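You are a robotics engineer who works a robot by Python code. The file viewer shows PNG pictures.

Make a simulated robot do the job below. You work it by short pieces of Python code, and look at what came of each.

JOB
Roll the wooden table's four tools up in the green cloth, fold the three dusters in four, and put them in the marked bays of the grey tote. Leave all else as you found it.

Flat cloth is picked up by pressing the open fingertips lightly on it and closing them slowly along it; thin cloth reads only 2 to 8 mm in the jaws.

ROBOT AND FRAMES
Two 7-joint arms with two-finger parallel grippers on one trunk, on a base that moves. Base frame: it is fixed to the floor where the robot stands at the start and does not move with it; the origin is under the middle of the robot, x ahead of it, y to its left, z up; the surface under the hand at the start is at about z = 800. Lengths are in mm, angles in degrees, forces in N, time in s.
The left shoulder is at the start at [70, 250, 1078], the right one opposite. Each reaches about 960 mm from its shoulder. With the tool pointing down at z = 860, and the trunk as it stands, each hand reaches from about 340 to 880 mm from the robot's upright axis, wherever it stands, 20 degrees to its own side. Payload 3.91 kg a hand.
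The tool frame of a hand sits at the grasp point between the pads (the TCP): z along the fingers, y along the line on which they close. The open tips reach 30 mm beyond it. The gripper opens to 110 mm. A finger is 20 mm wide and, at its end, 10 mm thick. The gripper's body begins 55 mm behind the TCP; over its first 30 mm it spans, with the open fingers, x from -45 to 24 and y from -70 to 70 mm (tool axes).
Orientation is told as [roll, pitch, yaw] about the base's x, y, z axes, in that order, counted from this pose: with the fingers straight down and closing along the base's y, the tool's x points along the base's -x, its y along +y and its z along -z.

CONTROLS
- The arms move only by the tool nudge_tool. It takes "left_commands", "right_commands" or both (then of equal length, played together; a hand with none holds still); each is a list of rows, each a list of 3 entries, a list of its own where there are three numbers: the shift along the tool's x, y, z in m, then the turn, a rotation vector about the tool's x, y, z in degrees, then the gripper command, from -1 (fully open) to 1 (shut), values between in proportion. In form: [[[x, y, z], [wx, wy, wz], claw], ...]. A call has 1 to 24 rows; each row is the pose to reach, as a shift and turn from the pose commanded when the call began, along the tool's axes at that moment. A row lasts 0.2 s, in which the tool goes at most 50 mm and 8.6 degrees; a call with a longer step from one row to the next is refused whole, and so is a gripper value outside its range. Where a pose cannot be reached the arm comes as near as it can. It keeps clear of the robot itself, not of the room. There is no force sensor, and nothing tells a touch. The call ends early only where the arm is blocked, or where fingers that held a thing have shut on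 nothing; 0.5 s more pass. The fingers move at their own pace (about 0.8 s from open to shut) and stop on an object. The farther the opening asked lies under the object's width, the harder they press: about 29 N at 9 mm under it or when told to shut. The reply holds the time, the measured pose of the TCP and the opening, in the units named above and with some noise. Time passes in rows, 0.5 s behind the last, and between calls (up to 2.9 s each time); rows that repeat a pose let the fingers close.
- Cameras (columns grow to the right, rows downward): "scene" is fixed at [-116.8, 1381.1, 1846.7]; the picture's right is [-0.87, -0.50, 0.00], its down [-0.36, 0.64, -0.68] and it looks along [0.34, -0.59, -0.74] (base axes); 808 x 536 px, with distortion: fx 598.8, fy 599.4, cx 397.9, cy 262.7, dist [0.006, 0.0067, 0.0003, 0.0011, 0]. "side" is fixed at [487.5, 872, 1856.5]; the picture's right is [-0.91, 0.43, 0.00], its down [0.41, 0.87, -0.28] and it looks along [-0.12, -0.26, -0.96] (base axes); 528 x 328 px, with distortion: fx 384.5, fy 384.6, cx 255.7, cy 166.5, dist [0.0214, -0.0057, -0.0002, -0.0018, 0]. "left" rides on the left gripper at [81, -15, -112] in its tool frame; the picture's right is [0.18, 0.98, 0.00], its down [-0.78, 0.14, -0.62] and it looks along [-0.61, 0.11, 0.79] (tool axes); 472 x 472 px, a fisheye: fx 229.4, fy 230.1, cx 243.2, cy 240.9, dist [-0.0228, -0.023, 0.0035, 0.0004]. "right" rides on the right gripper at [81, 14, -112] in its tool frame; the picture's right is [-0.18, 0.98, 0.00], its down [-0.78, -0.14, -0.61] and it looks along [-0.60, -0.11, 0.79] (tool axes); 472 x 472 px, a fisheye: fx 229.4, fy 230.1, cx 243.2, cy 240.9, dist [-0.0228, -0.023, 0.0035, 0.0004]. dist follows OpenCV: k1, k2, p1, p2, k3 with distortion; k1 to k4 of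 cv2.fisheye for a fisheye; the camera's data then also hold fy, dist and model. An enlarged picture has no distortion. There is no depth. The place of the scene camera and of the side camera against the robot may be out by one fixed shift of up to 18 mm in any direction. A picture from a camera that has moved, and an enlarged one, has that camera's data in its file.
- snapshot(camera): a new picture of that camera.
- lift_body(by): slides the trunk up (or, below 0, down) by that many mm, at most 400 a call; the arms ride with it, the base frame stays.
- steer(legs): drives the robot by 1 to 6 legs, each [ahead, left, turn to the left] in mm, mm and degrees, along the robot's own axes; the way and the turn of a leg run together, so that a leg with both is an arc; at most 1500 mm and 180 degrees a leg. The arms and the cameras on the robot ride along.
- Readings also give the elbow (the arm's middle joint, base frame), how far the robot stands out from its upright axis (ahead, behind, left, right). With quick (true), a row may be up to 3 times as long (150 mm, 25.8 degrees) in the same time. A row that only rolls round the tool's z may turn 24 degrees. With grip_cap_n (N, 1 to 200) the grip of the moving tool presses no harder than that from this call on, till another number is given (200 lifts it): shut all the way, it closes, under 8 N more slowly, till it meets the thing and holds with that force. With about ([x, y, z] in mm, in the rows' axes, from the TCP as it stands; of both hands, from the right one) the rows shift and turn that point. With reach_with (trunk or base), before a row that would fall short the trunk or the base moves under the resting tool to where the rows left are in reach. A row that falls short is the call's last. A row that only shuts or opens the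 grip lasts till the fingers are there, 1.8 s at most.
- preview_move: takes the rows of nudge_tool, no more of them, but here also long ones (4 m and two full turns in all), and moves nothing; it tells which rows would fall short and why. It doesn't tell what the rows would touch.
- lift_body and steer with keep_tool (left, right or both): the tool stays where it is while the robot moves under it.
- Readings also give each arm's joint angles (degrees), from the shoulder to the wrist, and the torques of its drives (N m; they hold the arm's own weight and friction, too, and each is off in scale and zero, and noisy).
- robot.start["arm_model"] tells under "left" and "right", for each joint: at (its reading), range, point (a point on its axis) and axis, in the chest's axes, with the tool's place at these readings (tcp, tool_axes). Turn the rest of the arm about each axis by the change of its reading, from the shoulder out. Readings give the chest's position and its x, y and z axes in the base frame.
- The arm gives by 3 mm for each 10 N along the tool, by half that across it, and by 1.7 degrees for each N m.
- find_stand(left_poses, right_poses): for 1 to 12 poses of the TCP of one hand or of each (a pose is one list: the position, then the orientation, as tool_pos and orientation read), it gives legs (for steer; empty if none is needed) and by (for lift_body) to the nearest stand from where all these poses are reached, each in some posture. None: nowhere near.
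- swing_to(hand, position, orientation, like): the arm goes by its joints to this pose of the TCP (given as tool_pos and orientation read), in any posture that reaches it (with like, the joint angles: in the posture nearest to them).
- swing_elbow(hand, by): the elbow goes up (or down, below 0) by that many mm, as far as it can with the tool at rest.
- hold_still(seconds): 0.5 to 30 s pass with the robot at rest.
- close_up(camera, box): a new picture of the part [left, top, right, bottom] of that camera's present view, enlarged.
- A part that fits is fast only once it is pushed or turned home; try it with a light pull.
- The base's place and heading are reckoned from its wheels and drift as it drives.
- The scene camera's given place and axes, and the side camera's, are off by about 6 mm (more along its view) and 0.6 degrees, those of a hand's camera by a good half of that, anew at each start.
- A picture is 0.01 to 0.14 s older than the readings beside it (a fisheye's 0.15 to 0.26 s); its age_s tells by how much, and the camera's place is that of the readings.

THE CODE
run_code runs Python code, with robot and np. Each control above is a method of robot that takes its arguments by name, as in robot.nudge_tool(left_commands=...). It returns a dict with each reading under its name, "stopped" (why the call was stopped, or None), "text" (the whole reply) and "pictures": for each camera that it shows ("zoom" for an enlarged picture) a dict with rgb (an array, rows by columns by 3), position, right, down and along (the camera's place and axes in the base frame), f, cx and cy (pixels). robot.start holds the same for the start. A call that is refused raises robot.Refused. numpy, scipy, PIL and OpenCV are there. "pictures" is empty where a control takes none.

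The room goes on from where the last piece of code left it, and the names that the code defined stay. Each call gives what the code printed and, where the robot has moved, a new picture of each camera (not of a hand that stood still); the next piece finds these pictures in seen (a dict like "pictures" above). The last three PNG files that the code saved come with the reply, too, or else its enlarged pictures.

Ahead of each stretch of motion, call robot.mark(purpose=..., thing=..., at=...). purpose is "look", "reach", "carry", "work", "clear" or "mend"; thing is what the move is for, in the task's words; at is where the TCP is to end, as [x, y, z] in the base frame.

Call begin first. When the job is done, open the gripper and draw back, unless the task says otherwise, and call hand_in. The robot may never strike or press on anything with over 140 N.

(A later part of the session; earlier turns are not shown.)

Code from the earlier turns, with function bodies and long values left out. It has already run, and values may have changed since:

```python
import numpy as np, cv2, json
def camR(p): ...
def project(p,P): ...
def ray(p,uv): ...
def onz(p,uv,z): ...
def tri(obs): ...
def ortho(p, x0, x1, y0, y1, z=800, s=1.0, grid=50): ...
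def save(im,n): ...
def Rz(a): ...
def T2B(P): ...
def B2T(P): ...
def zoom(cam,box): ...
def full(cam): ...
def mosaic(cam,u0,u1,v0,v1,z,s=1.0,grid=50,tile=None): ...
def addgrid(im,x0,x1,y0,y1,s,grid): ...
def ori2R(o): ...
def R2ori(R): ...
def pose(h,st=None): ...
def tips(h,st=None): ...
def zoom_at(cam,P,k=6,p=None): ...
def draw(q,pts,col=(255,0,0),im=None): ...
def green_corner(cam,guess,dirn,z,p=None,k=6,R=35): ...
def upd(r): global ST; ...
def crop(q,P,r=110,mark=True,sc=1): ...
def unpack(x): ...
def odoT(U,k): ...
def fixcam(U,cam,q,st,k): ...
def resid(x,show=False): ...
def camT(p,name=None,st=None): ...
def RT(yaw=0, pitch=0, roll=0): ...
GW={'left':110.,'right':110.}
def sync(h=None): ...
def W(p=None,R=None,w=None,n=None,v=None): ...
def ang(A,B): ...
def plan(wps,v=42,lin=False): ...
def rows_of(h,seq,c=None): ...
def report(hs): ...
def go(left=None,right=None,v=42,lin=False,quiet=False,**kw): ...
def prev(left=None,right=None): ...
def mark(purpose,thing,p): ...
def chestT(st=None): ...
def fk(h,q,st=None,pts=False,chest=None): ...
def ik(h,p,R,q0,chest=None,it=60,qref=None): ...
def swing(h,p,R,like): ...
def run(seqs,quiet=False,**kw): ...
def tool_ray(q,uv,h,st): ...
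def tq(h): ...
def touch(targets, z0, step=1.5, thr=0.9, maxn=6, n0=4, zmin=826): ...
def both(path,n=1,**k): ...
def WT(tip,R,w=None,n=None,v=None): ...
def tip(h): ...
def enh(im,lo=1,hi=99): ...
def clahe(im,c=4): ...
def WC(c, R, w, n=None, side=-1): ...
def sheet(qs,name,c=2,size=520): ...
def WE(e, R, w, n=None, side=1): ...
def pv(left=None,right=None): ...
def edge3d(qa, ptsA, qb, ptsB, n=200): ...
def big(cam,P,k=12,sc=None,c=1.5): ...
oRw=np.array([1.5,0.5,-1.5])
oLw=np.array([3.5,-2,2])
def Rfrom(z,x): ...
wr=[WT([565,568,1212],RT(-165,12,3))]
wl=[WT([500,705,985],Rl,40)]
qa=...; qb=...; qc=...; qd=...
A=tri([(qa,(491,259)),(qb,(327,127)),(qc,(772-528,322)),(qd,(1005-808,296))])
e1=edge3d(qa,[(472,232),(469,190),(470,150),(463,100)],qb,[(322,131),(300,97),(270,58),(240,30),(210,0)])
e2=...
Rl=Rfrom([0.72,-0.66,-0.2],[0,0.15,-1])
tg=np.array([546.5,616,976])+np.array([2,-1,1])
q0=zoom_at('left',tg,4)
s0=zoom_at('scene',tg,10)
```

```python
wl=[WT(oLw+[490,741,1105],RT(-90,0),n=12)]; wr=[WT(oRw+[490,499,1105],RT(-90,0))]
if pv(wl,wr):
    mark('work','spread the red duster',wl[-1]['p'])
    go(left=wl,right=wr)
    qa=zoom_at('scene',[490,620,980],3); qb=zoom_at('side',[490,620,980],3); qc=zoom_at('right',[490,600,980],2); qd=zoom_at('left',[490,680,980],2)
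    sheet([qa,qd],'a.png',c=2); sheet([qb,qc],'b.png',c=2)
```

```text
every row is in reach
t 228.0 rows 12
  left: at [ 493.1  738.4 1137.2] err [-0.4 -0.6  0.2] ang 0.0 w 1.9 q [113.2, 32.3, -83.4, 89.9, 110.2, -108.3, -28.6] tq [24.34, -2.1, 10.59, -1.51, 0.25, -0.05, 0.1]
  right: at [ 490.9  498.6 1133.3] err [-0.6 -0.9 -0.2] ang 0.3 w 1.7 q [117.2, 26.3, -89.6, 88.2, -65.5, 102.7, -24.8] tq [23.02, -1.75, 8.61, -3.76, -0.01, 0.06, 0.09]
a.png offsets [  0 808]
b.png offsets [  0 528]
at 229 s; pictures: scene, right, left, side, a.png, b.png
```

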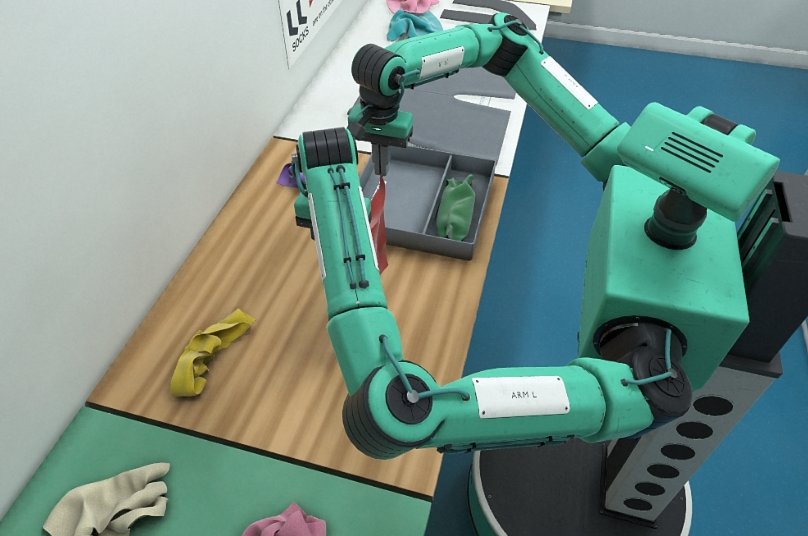

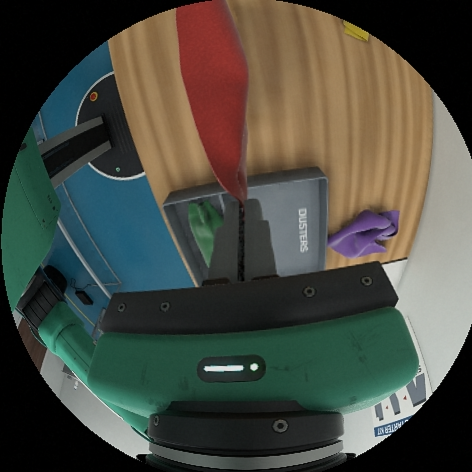

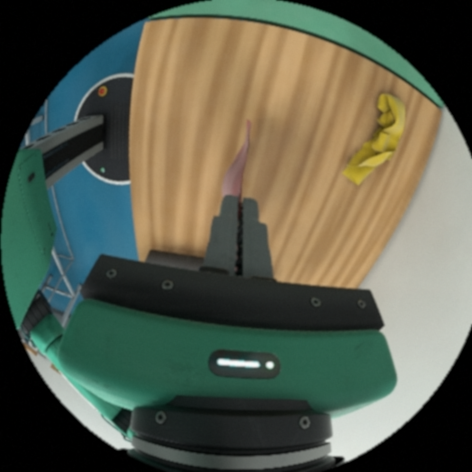

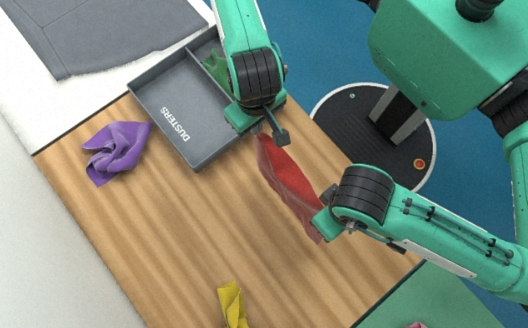

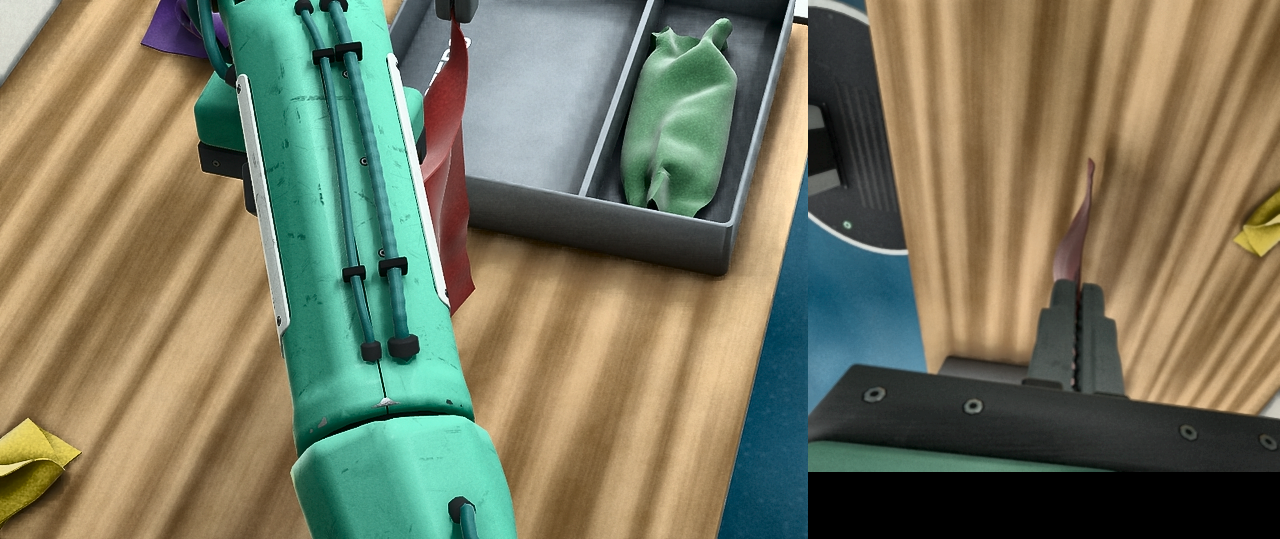

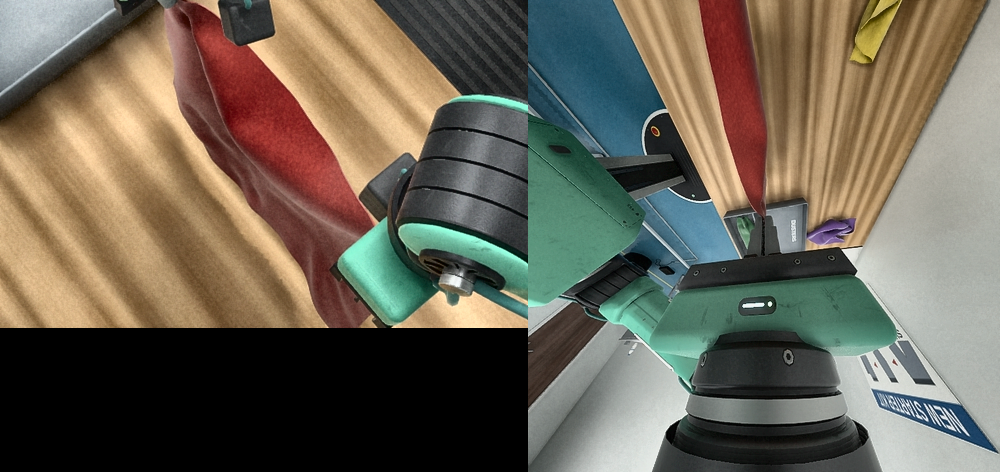

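```python
go(left=[WT(oLw+[478,747,1075],RT(-90,0),n=3)],right=[WT(oRw+[478,493,1075],RT(-90,0))])
qa=zoom_at('scene',[480,520,850],5); qb=zoom_at('side',[480,620,950],3); qc=zoom_at('right',[478,540,900],3); qd=zoom_at('left',[478,750,850],5)
sheet([qa,qd],'a.png',c=2); sheet([qb,qc],'b.png',c=2)
```

```text
t 230.5 rows 3
  left: at [ 480.8  743.7 1106.8] err [-0.7 -1.3 -0.2] ang 0.0 w 1.9 q [114.1, 35.1, -88.1, 95.2, 111.3, -103.4, -27.6] tq [23.47, -3.09, 10.74, -1.57, 0.11, -0.22, 0.05]
  right: at [ 478.9  493.  1103. ] err [-0.6 -0.5 -0.5] ang 0.3 w 1.7 q [115.5, 28.7, -90.3, 93.5, -66.6, 100.1, -22.6] tq [22.09, -2.17, 8.6, -3.53, -0.12, -0.01, 0.07]
a.png offsets [  0 808]
b.png offsets [  0 528]
at 232 s; pictures: scene, right, left, side, a.png, b.png
```

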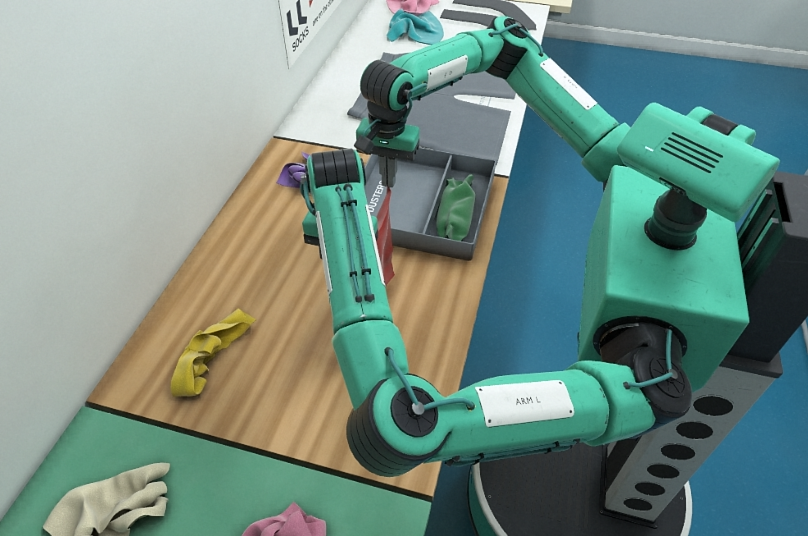

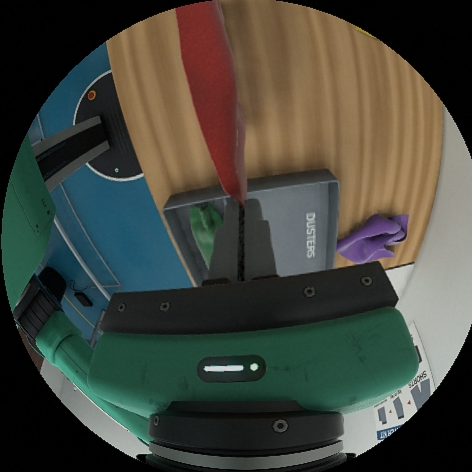

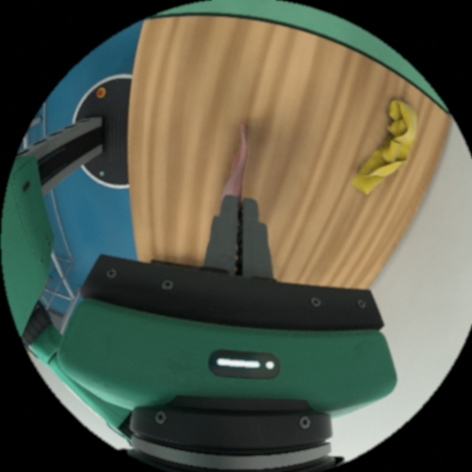

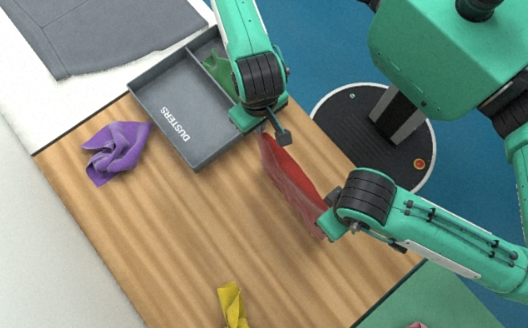

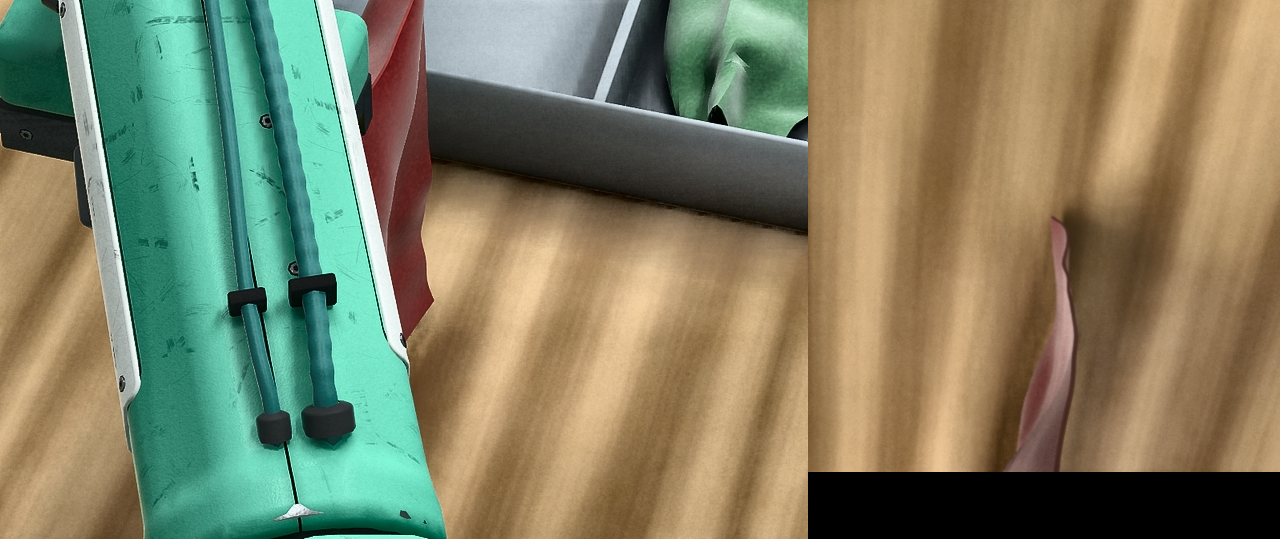

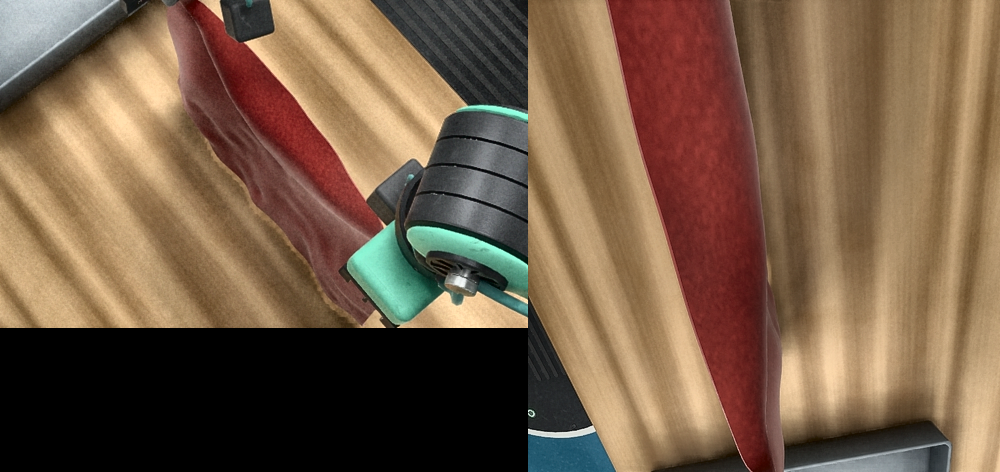

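```python
print(pose('left'), pose('right'), tip('left'), tip('right'), GW)
a=full('scene'); b=full('side')
save(a['rgb'],'a.png'); save(b['rgb'],'b.png')
```

```text
(array([ 480.79,  743.68, 1106.8 ]), array([[ 0.,  1.,  0.],
       [ 1., -0.,  0.],
       [ 0.,  0., -1.]])) (array([ 478.89,  492.99, 1103.  ]), array([[-0.,  1., -0.],
       [ 1.,  0.,  0.],
       [ 0., -0., -1.]])) [ 481.5  745.  1077. ] [ 479.5  493.5 1073.5] {'left': np.float64(0.0), 'right': np.float64(0.0)}
at 232 s; pictures: a.png, b.png
```

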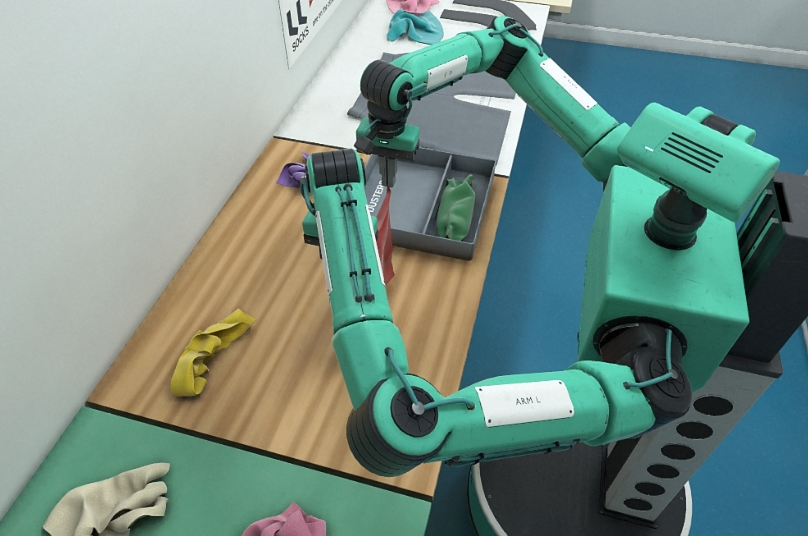

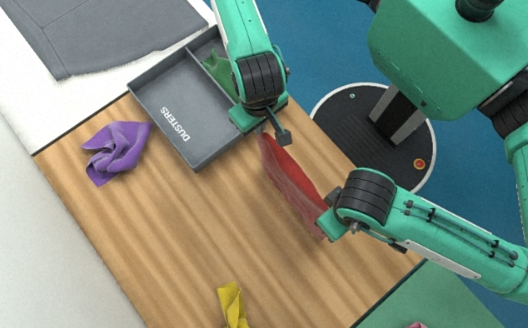

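```python
ql=zoom_at('left',tip('left'),2.5); qr=zoom_at('right',tip('right'),2.5)
sheet([ql,qr],'a.png',c=0)
sheet([full('left'),full('right')],'b.png',c=0)
sheet([zoom_at('side',[480,620,940],3)],'c.png',c=0)
```

```text
a.png offsets [  0 472]
b.png offsets [  0 472]
c.png offsets [0]
at 232 s; pictures: a.png, b.png, c.png
```

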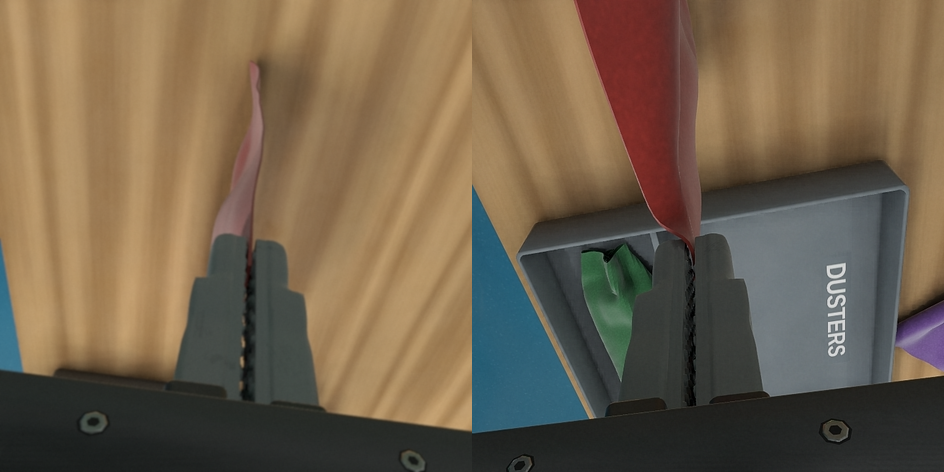

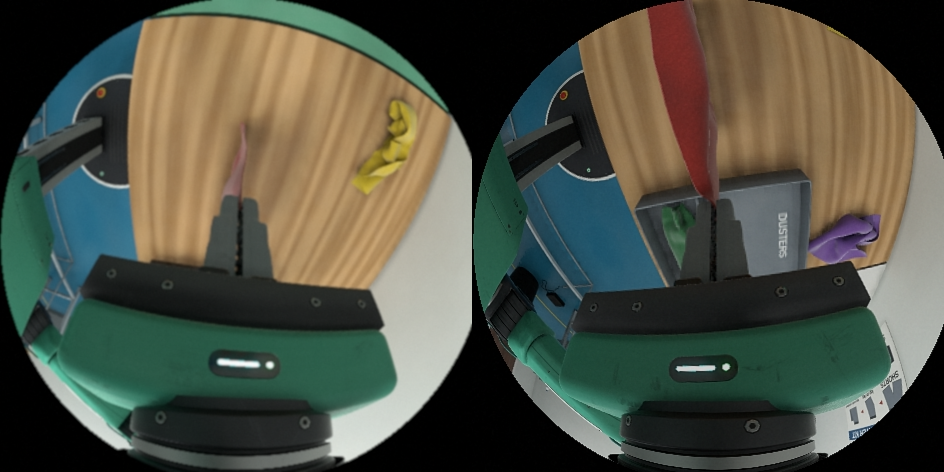

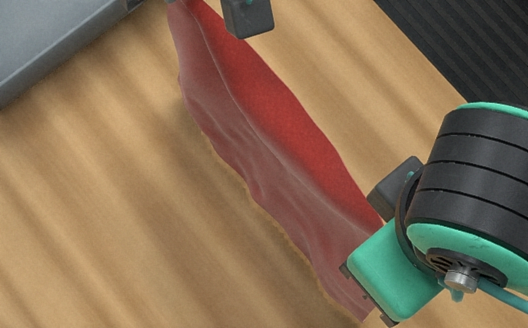

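```python
def both(path,vl,vr,w=None):
    # path: list of (u,z,pitch[,n]); fingertips in world coordinates
    L=[];Rr=[]
    for i,p in enumerate(path):
        R=RT(-90,p[2]); n=p[3] if len(p)>3 else None
        a=vl[i] if hasattr(vl,'__len__') else vl; b=vr[i] if hasattr(vr,'__len__') else vr
        L.append(WT(oLw+[p[0],a,p[1]],R,w,n)); Rr.append(WT(oRw+[p[0],b,p[1]],R,w,n))
    return L,Rr
L,Rr=both([(510,1052,0,2),(565,1000,0,2),(626,940,4,3)],[749,750,750],[491,490,490])
print(pv(L,Rr))
mark('work','red duster',[626,620,970])
go(L,Rr)
sheet([zoom_at('side',[560,620,850],2.6),zoom_at('scene',[560,620,850],3.5)],'a.png',c=0)
sheet([full('left'),full('right')],'b.png',c=0)
```

```text
every row is in reach
True
t 233.7 rows 7
  left: at [627.2 746.8 971.7] err [-0.2 -1.2 -0.2] ang 0.3 w 1.9 q [101.9, 27.1, -94.9, 75.0, 96.8, -90.4, -42.7] tq [29.14, -0.86, 10.88, -0.35, -0.07, -0.06, 0.02]
  right: at [624.4 489.8 968.1] err [-1.  -0.7 -0.3] ang 0.3 w 1.7 q [102.6, 21.7, -96.4, 73.7, -81.6, 88.9, -37.8] tq [27.03, -0.78, 9.47, -2.44, -0.06, 0.17, 0.02]
a.png offsets [  0 528]
b.png offsets [  0 472]
at 234 s; pictures: scene, right, left, side, a.png, b.png
```

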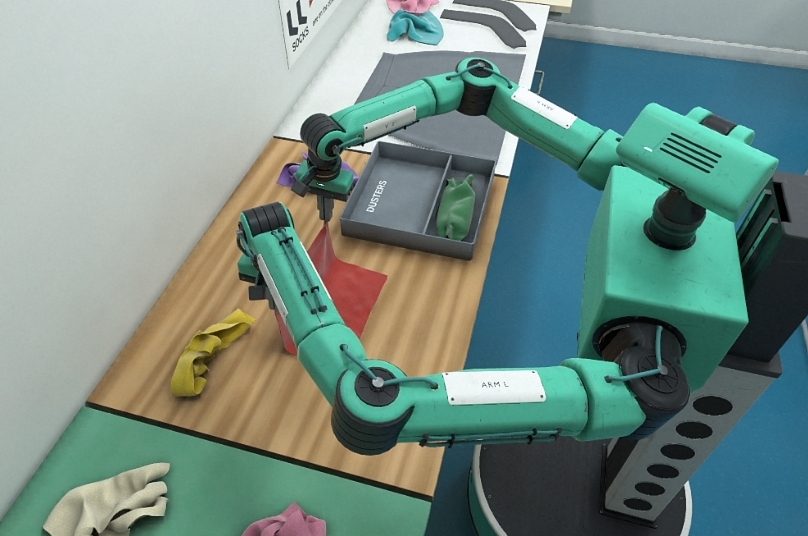

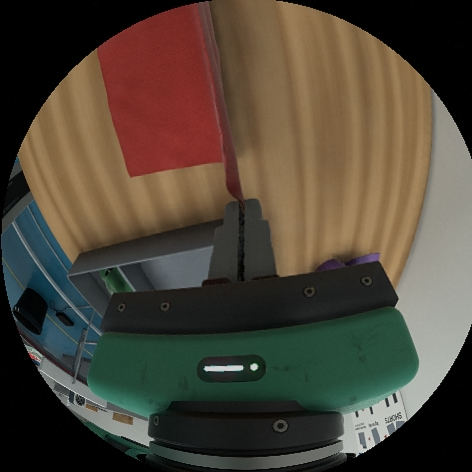

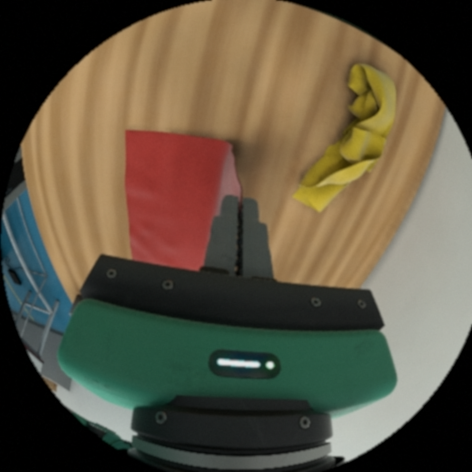

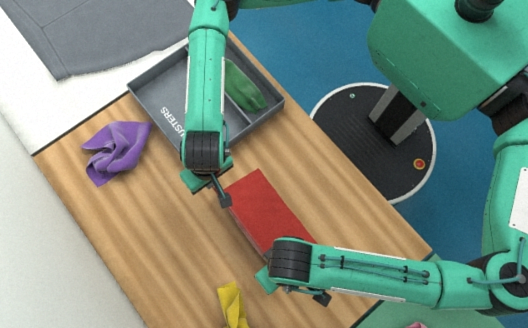

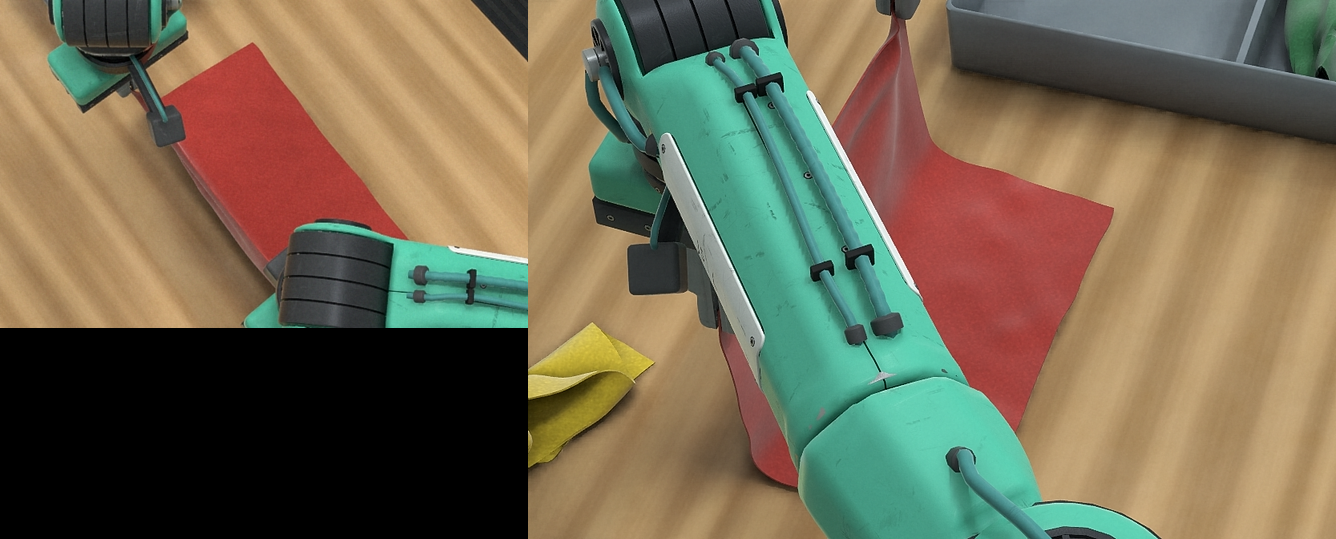

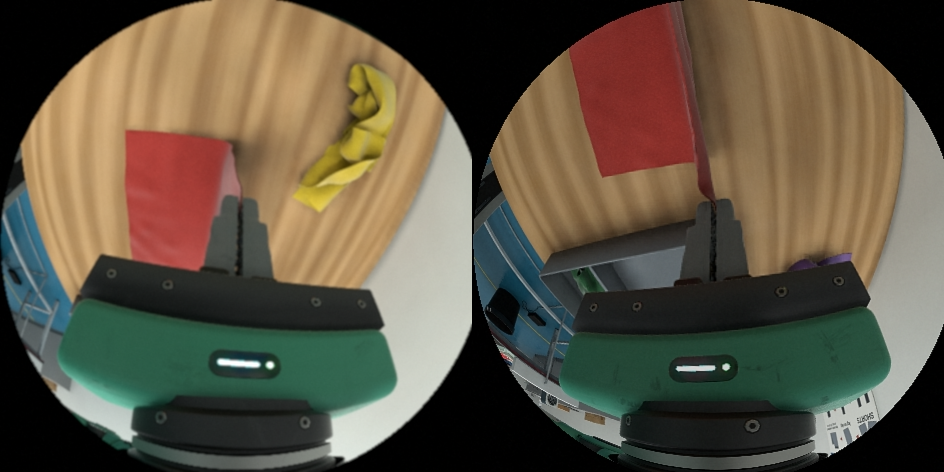

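```python
ql=full('left'); qr=full('right'); qs=full('side'); qc=full('scene')
print('left corner',onz(ql,(126,130),804),'right corner',onz(qr,(131,177),804),onz(qs,(259,168),804))
zl=zoom_at('left',onz(ql,(126,130),804),4); zr=zoom_at('right',onz(qr,(131,177),804),4)
sheet([zl,zr],'a.png',c=0)
Y1=zoom_at('left',[770,780,815],2.6); Y2=zoom_at('scene',[770,790,815],6); Y3=zoom_at('side',[750,720,815],5)
sheet([Y1,Y2],'b.png',c=1.5); sheet([Y3],'c.png',c=1.5)
```

```text
left corner [491.15 766.06 804.  ] right corner [482.74 501.91 804.  ] [477.97 503.38 804.  ]
a.png offsets [  0 472]
b.png offsets [  0 472]
c.png offsets [0]
at 234 s; pictures: a.png, b.png, c.png
```

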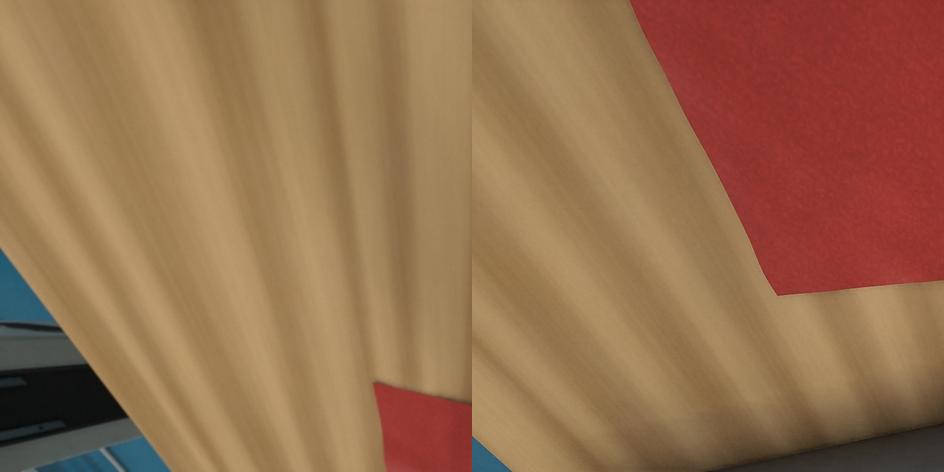

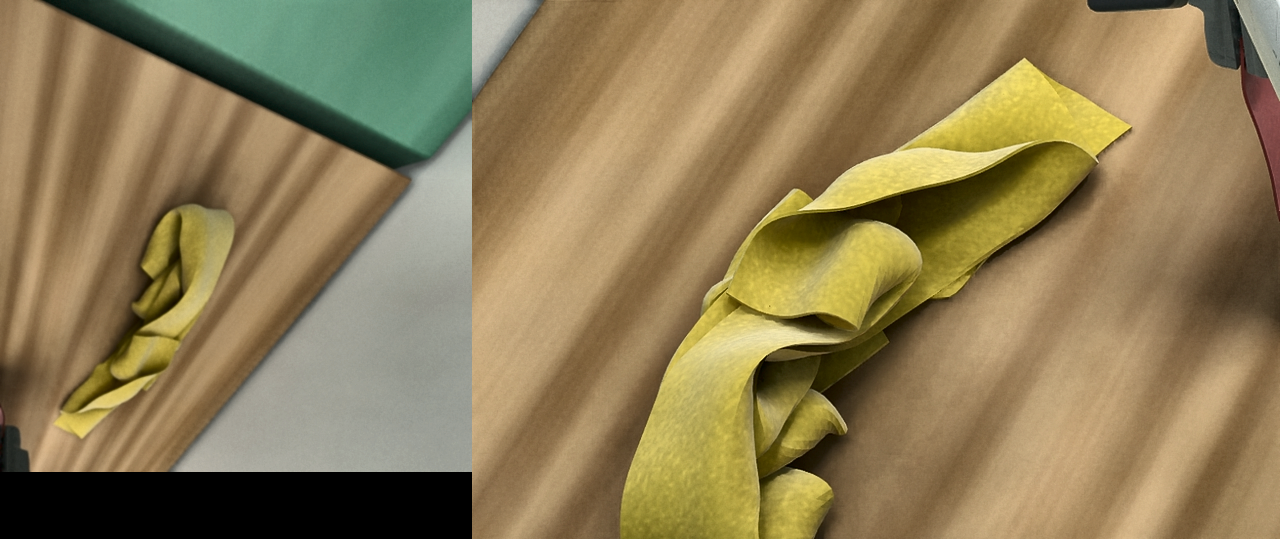

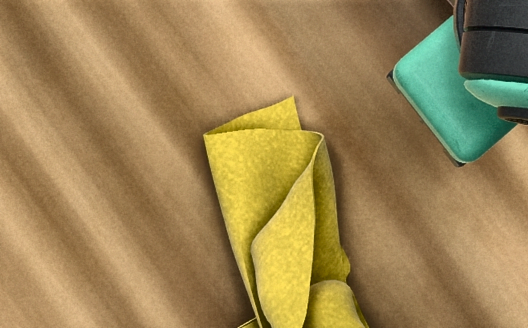

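```python
def rect(q,u0,u1,v0,v1,z,s=2,grid=20):
    Hh=int((u1-u0)*s); Ww=int((v1-v0)*s)
    X,Y=np.meshgrid(u1-(np.arange(Hh)+.5)/s,v1-(np.arange(Ww)+.5)/s,indexing='ij')
    w=project(q,np.stack([X,Y,np.full_like(X,z)],-1)).astype(np.float32)
    im=cv2.remap(np.ascontiguousarray(q['rgb']),w[...,0],w[...,1],cv2.INTER_LINEAR)
    return addgrid(im,u0,u1,v0,v1,s,grid) if grid else im
m1=mosaic('side',440,660,460,800,804,2,20)
m2=rect(ql,440,660,460,800,804); m3=rect(qr,440,660,460,800,804); m4=mosaic('scene',440,660,460,800,804,2,20)
save(np.vstack([np.hstack([m1,m4]),np.hstack([m2,m3])]),'a.png')
```

```text
at 234 s; pictures: a.png
```

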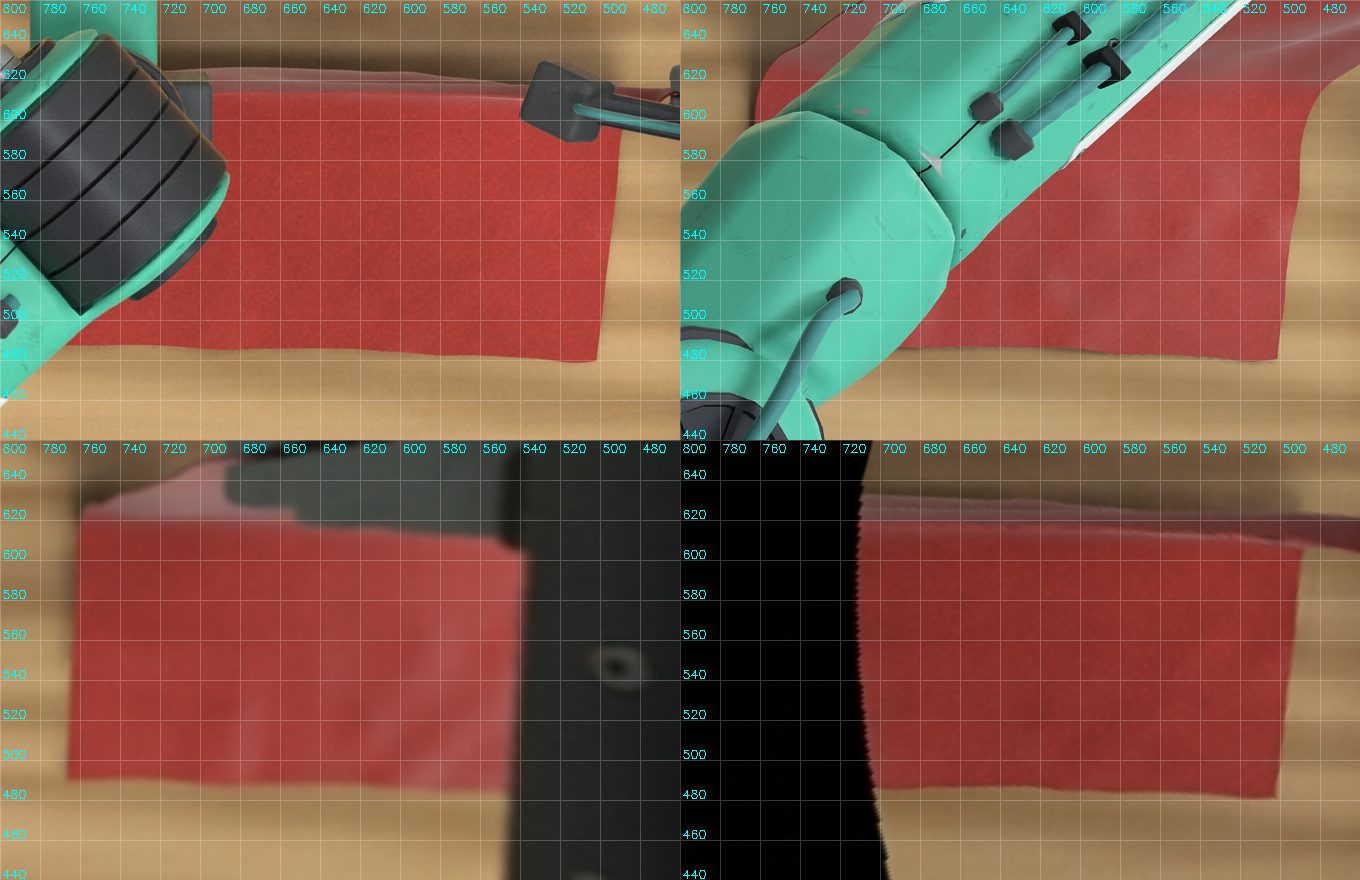

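```python
def arc2(tl,tr,c_u,rad,p_end=48,z_end=818,angs=(20,42,63),start=None):
    L=[];Rr=[]
    t0l=tip('left')-oLw; t0r=tip('right')-oRw
    for k,a in enumerate(list(angs)+[90]):
        f=a/90; R=RT(-90,4+(p_end-4)*min(1,a/80))
        for lst,t0,t1,o in((L,t0l,tl,oLw),(Rr,t0r,tr,oRw)):
            u=t0[0]+(t1[0]-t0[0])*np.sin(np.radians(a)); v=t0[1]+(t1[1]-t0[1])*f
            z=z_end+(t0[2]-z_end)*np.cos(np.radians(a))*(1-0.16*np.sin(np.radians(2*min(a,67))))
            lst.append(WT(o+[u,v,z],R,None,2))
    return L,Rr
L,Rr=arc2((501,763),(492,505),618,120)
for a,b in zip(L,Rr): print((a['p']+30*a['R'][:,2]-oLw).round(0),(b['p']+30*b['R'][:,2]-oRw).round(0))
print(pv(L,Rr))
```

```text
[583. 753. 921.] [580. 493. 921.]
[542. 756. 894.] [536. 497. 894.]
[515. 759. 866.] [507. 500. 866.]
[501. 763. 818.] [492. 505. 818.]
every row is in reach
True
at 234 s; pictures: scene, side
```

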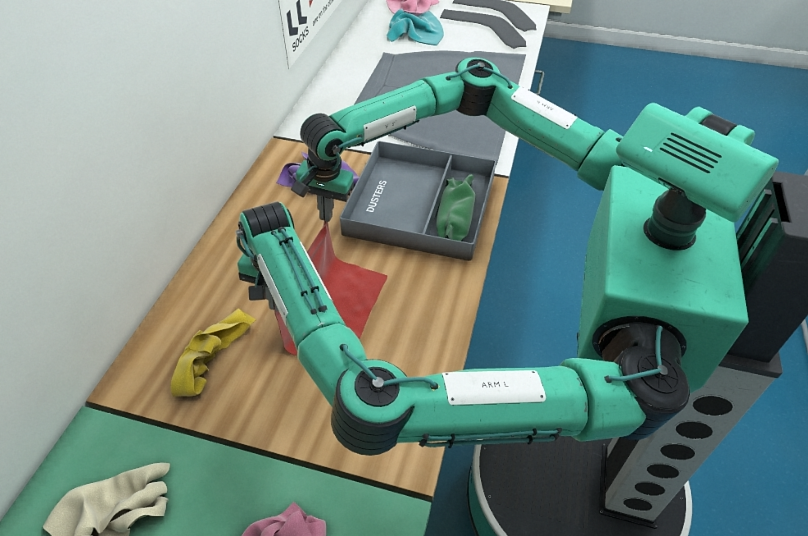

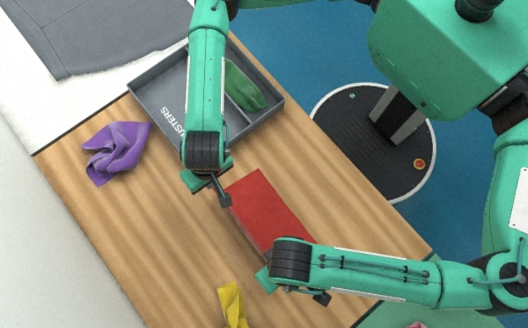

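```python
for lst in (L,Rr):
    for w_ in lst[:3]: w_['p']=w_['p']+[2,0,-4]
mark('work','red duster',[475,635,838])
go(L,Rr)
m1=mosaic('side',440,660,460,800,804,2,20); m4=mosaic('scene',440,660,460,800,804,2,20)
save(np.hstack([m1,m4]),'a.png')
ql=zoom_at('left',tip('left'),2.5); qr=zoom_at('right',tip('right'),2.5)
sheet([ql,qr],'b.png',c=0)
```

```text
t 236.6 rows 8
  left: at [483.  760.5 840.3] err [ 0.8 -0.5  0.2] ang 0.1 w 1.9 q [90.2, 46.0, -107.9, 128.3, 29.0, -75.7, 6.0] tq [21.21, -0.53, 10.63, 2.53, -0.65, -0.1, 0.05]
  right: at [471.6 505.2 836.3] err [ 0.4 -0.3 -0.3] ang 0.3 w 1.7 q [96.1, 29.5, -114.2, 125.5, -146.8, 81.3, 19.7] tq [21.43, -0.11, 8.15, 0.61, -0.8, 0.31, 0.11]
b.png offsets [  0 472]
at 237 s; pictures: scene, right, left, side, a.png, b.png
```

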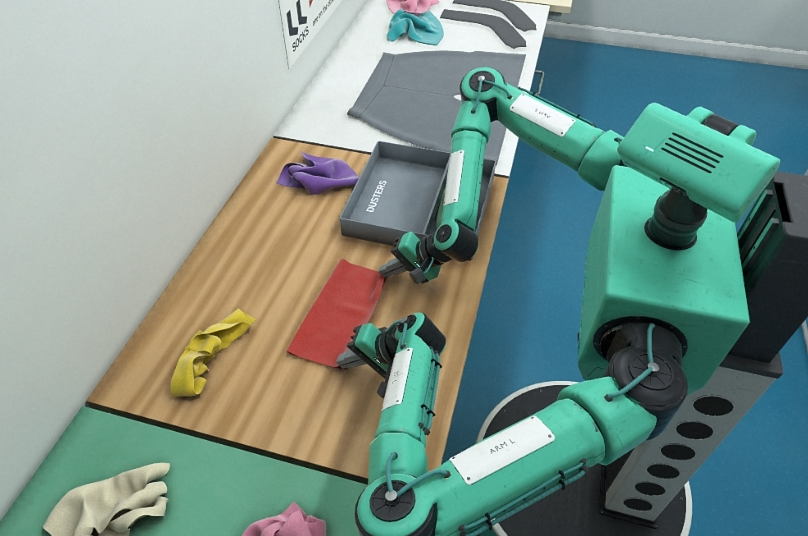

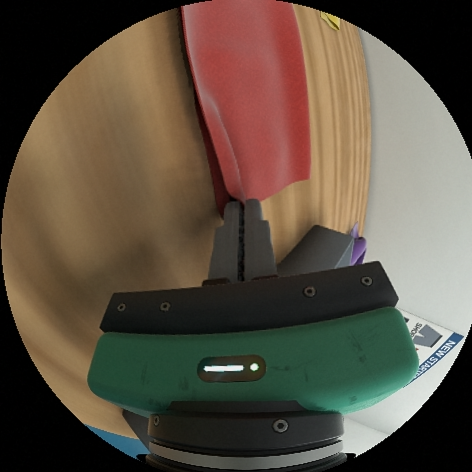

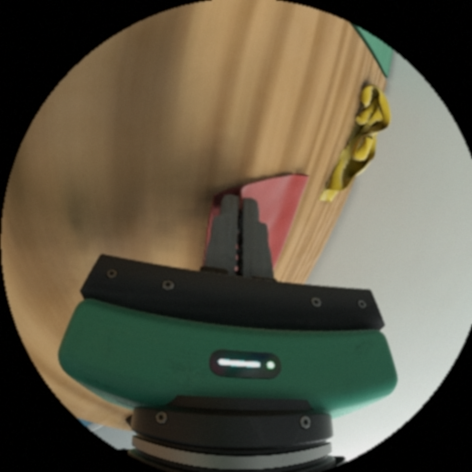

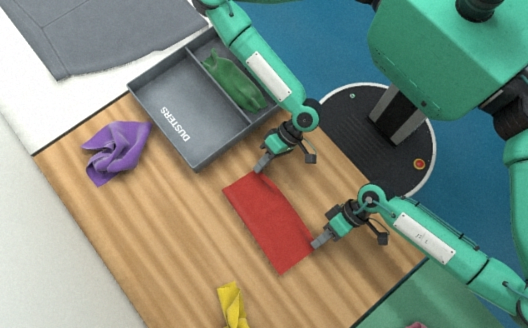

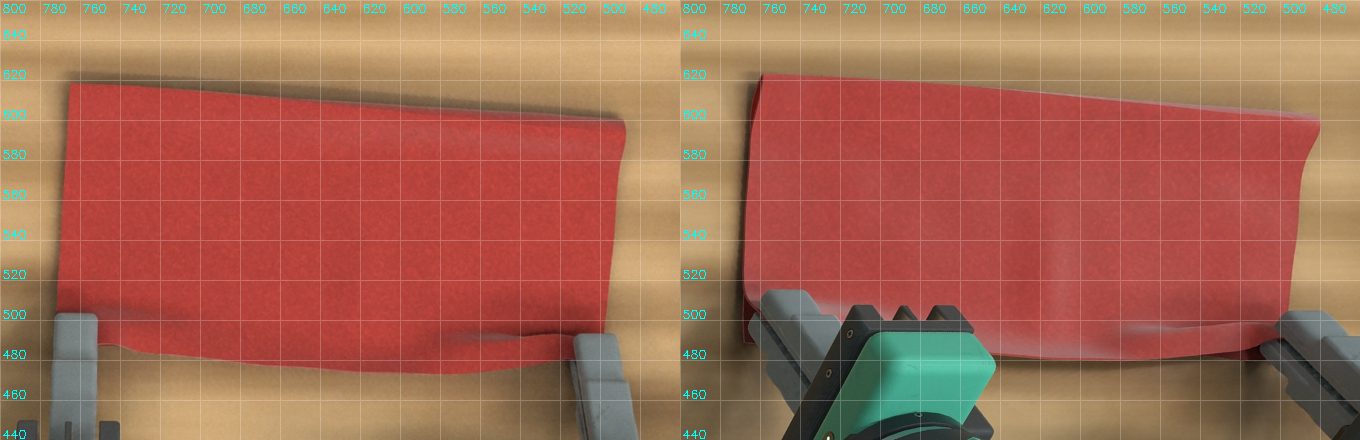

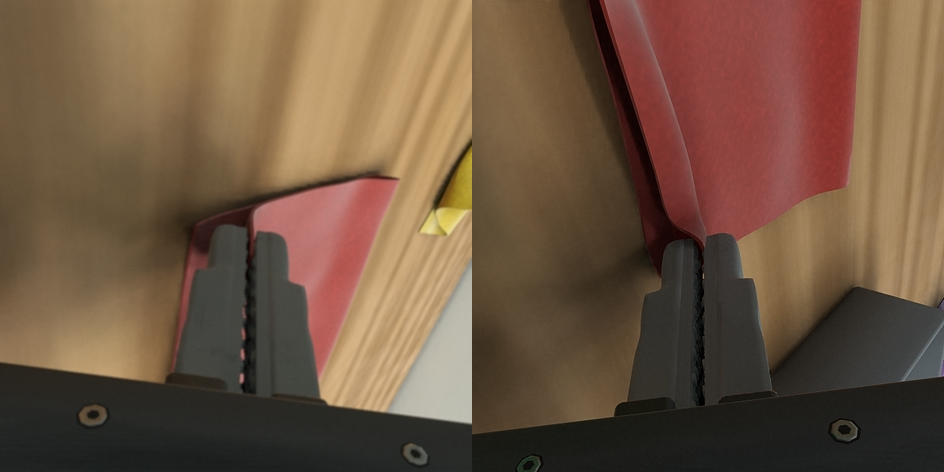

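```python
R48=RT(-90,48)
print(R48[:,1])   # tool y: which finger is the lower one
def release2(el,er,R=R48,w=14):
    # e: inner tip edge of the lower finger (world); lower finger stays while the upper one opens
    out=[]
    for e,o in((el,oLw),(er,oRw)):
        e=np.array(e,float)+o
        out.append([WE(e,R,GW['left'],1,side=-1),WE(e,R,w,2,side=-1),WE(e+[-26,0,3],R,w,2,side=-1)])
    return out
L,Rr=release2((502,763,814),(493,505,814))
Rm=RT(-3,0)
L+= [WT(oLw+[460,790,865],RT(-90,40),20,2),WT(oLw+[460,830,920],RT(-90,30),30,4),WT(oLw+[465,850,950],RT(-90,22),32,5)]
Rr+=[WT(oRw+[462,520,855],RT(-78,38),22,2),WT(oRw+[500,580,875],RT(-42,18),34,4),WT(oRw+[544,631,850],Rm,42,5)]
print(pv(L,Rr))
```

```text
[0.67 0.   0.74]
every row is in reach
True
at 237 s; pictures: scene, side
```

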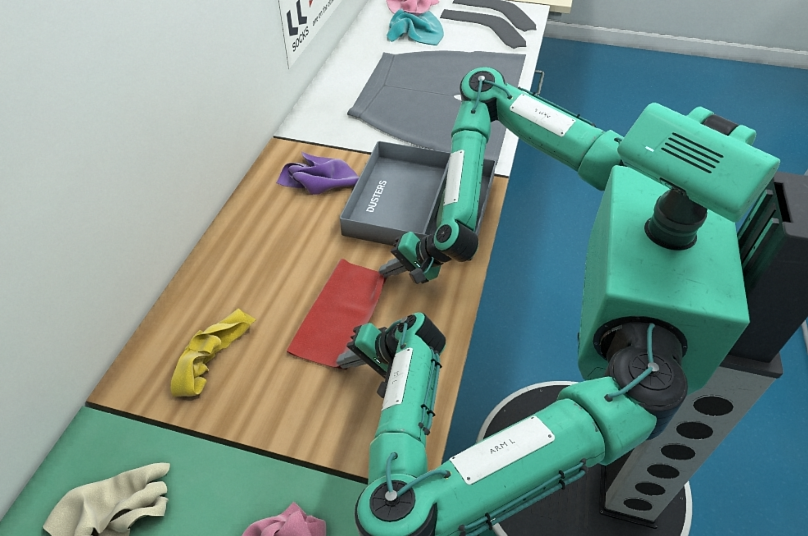

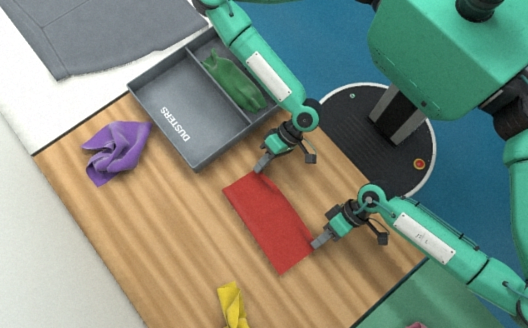

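```python
mark('clear','red duster',[450,635,840])
go(L[:3],Rr[:3],quiet=True)
m1=mosaic('side',440,660,460,800,804,2,20); m4=mosaic('scene',440,660,460,800,804,2,20)
save(np.hstack([m1,m4]),'a.png')
ql=zoom_at('left',tip('left'),2.5); qr=zoom_at('right',tip('right'),2.5)
sheet([ql,qr],'b.png',c=0)
```

```text
b.png offsets [  0 472]
at 239 s; pictures: scene, right, left, side, a.png, b.png
```

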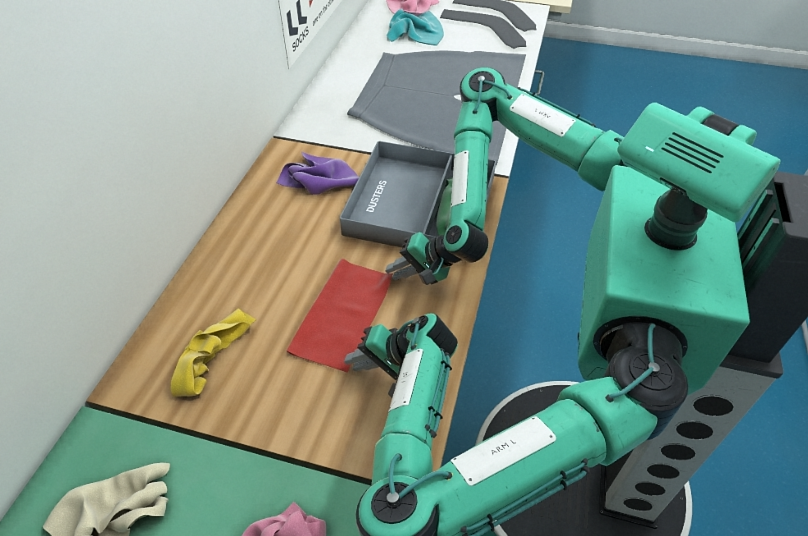

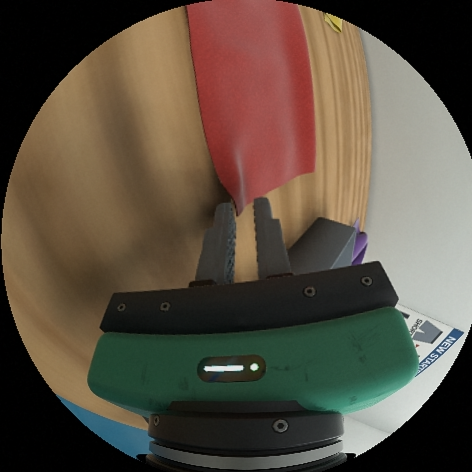

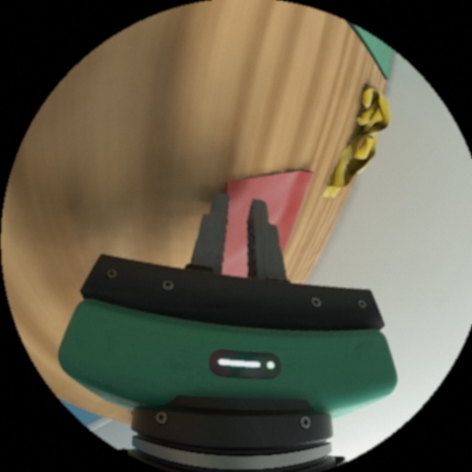

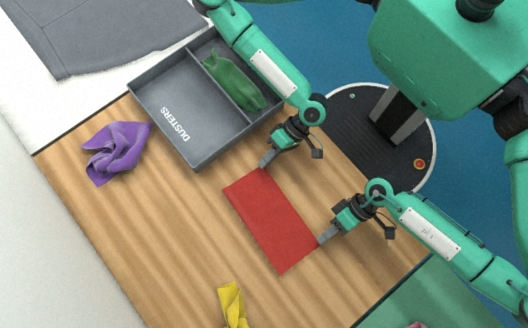

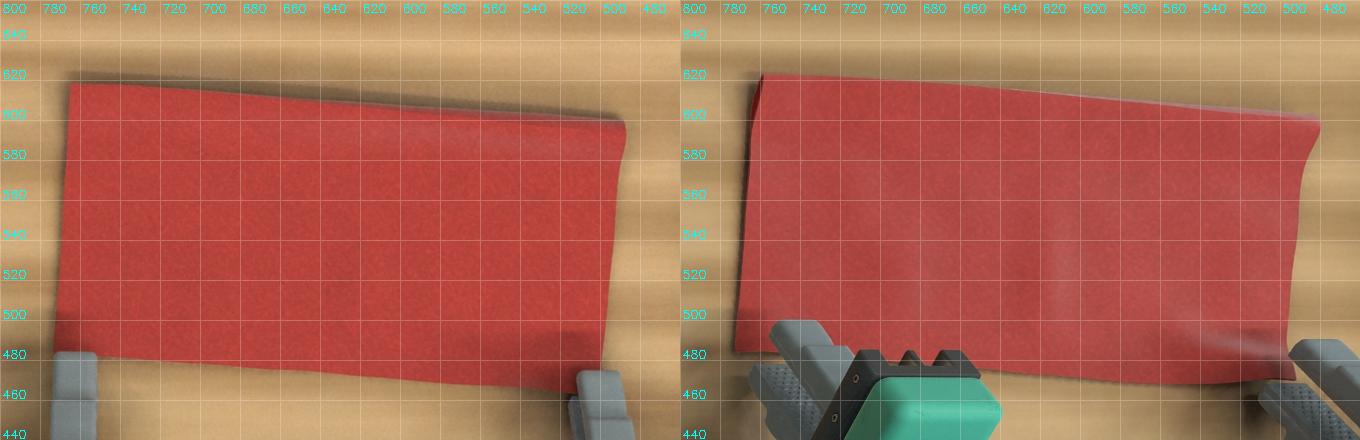

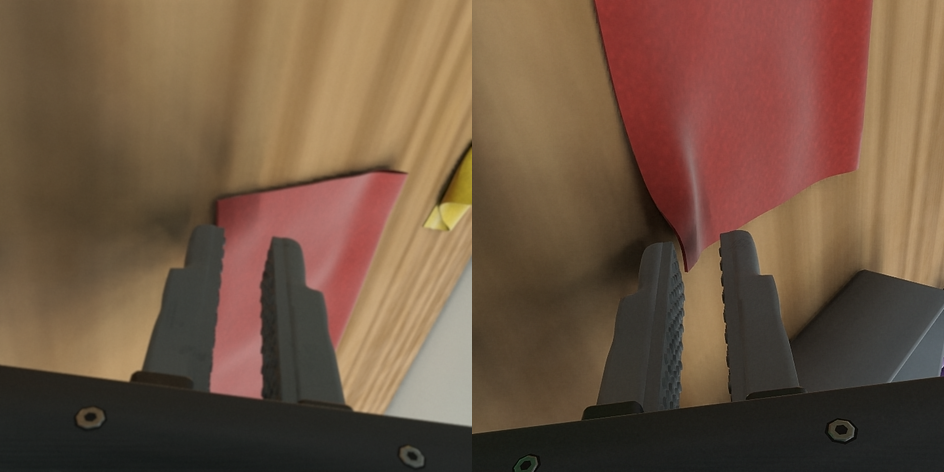

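```python
Rm=RT(-3.7,0)
L=[WT(oLw+[455,770,835],RT(-90,46),16,2),WT(oLw+[450,790,865],RT(-90,40),20,2),WT(oLw+[455,830,920],RT(-90,30),30,4),WT(oLw+[465,850,950],RT(-90,22),32,5)]
Rr=[WT(oRw+[446,507,828],RT(-90,46),16,2),WT(oRw+[450,525,860],RT(-78,38),22,2),WT(oRw+[495,582,875],RT(-42,18),34,4),WT(oRw+[545,631.5,840],Rm,42,5)]
print(pv(L,Rr))
mark('reach','red duster',[545,631,834])
go(L,Rr)
qr=full('right')
m1=rect(qr,440,660,460,800,805); m4=mosaic('scene',440,660,460,800,804,2,20)
save(np.hstack([m1,m4]),'a.png')
```

```text
every row is in reach
True
t 242.3 rows 15
  left: at [456.7 847.8 980. ] err [-0.6 -0.2  0.2] ang 0.2 w 31.3 q [109.2, 58.5, -97.3, 122.7, 83.4, -82.3, -25.9] tq [18.69, -4.25, 10.97, -0.62, -0.36, 0.04, 0.12]
  right: at [546.  632.8 868.1] err [-0.5  0.8 -0.4] ang 0.2 w 40.9 q [97.3, 8.6, -101.8, 77.6, -80.6, 81.1, -108.3] tq [26.95, 0.09, 9.4, -1.22, -0.09, -0.02, 0.13]
at 242 s; pictures: scene, right, left, side, a.png
```

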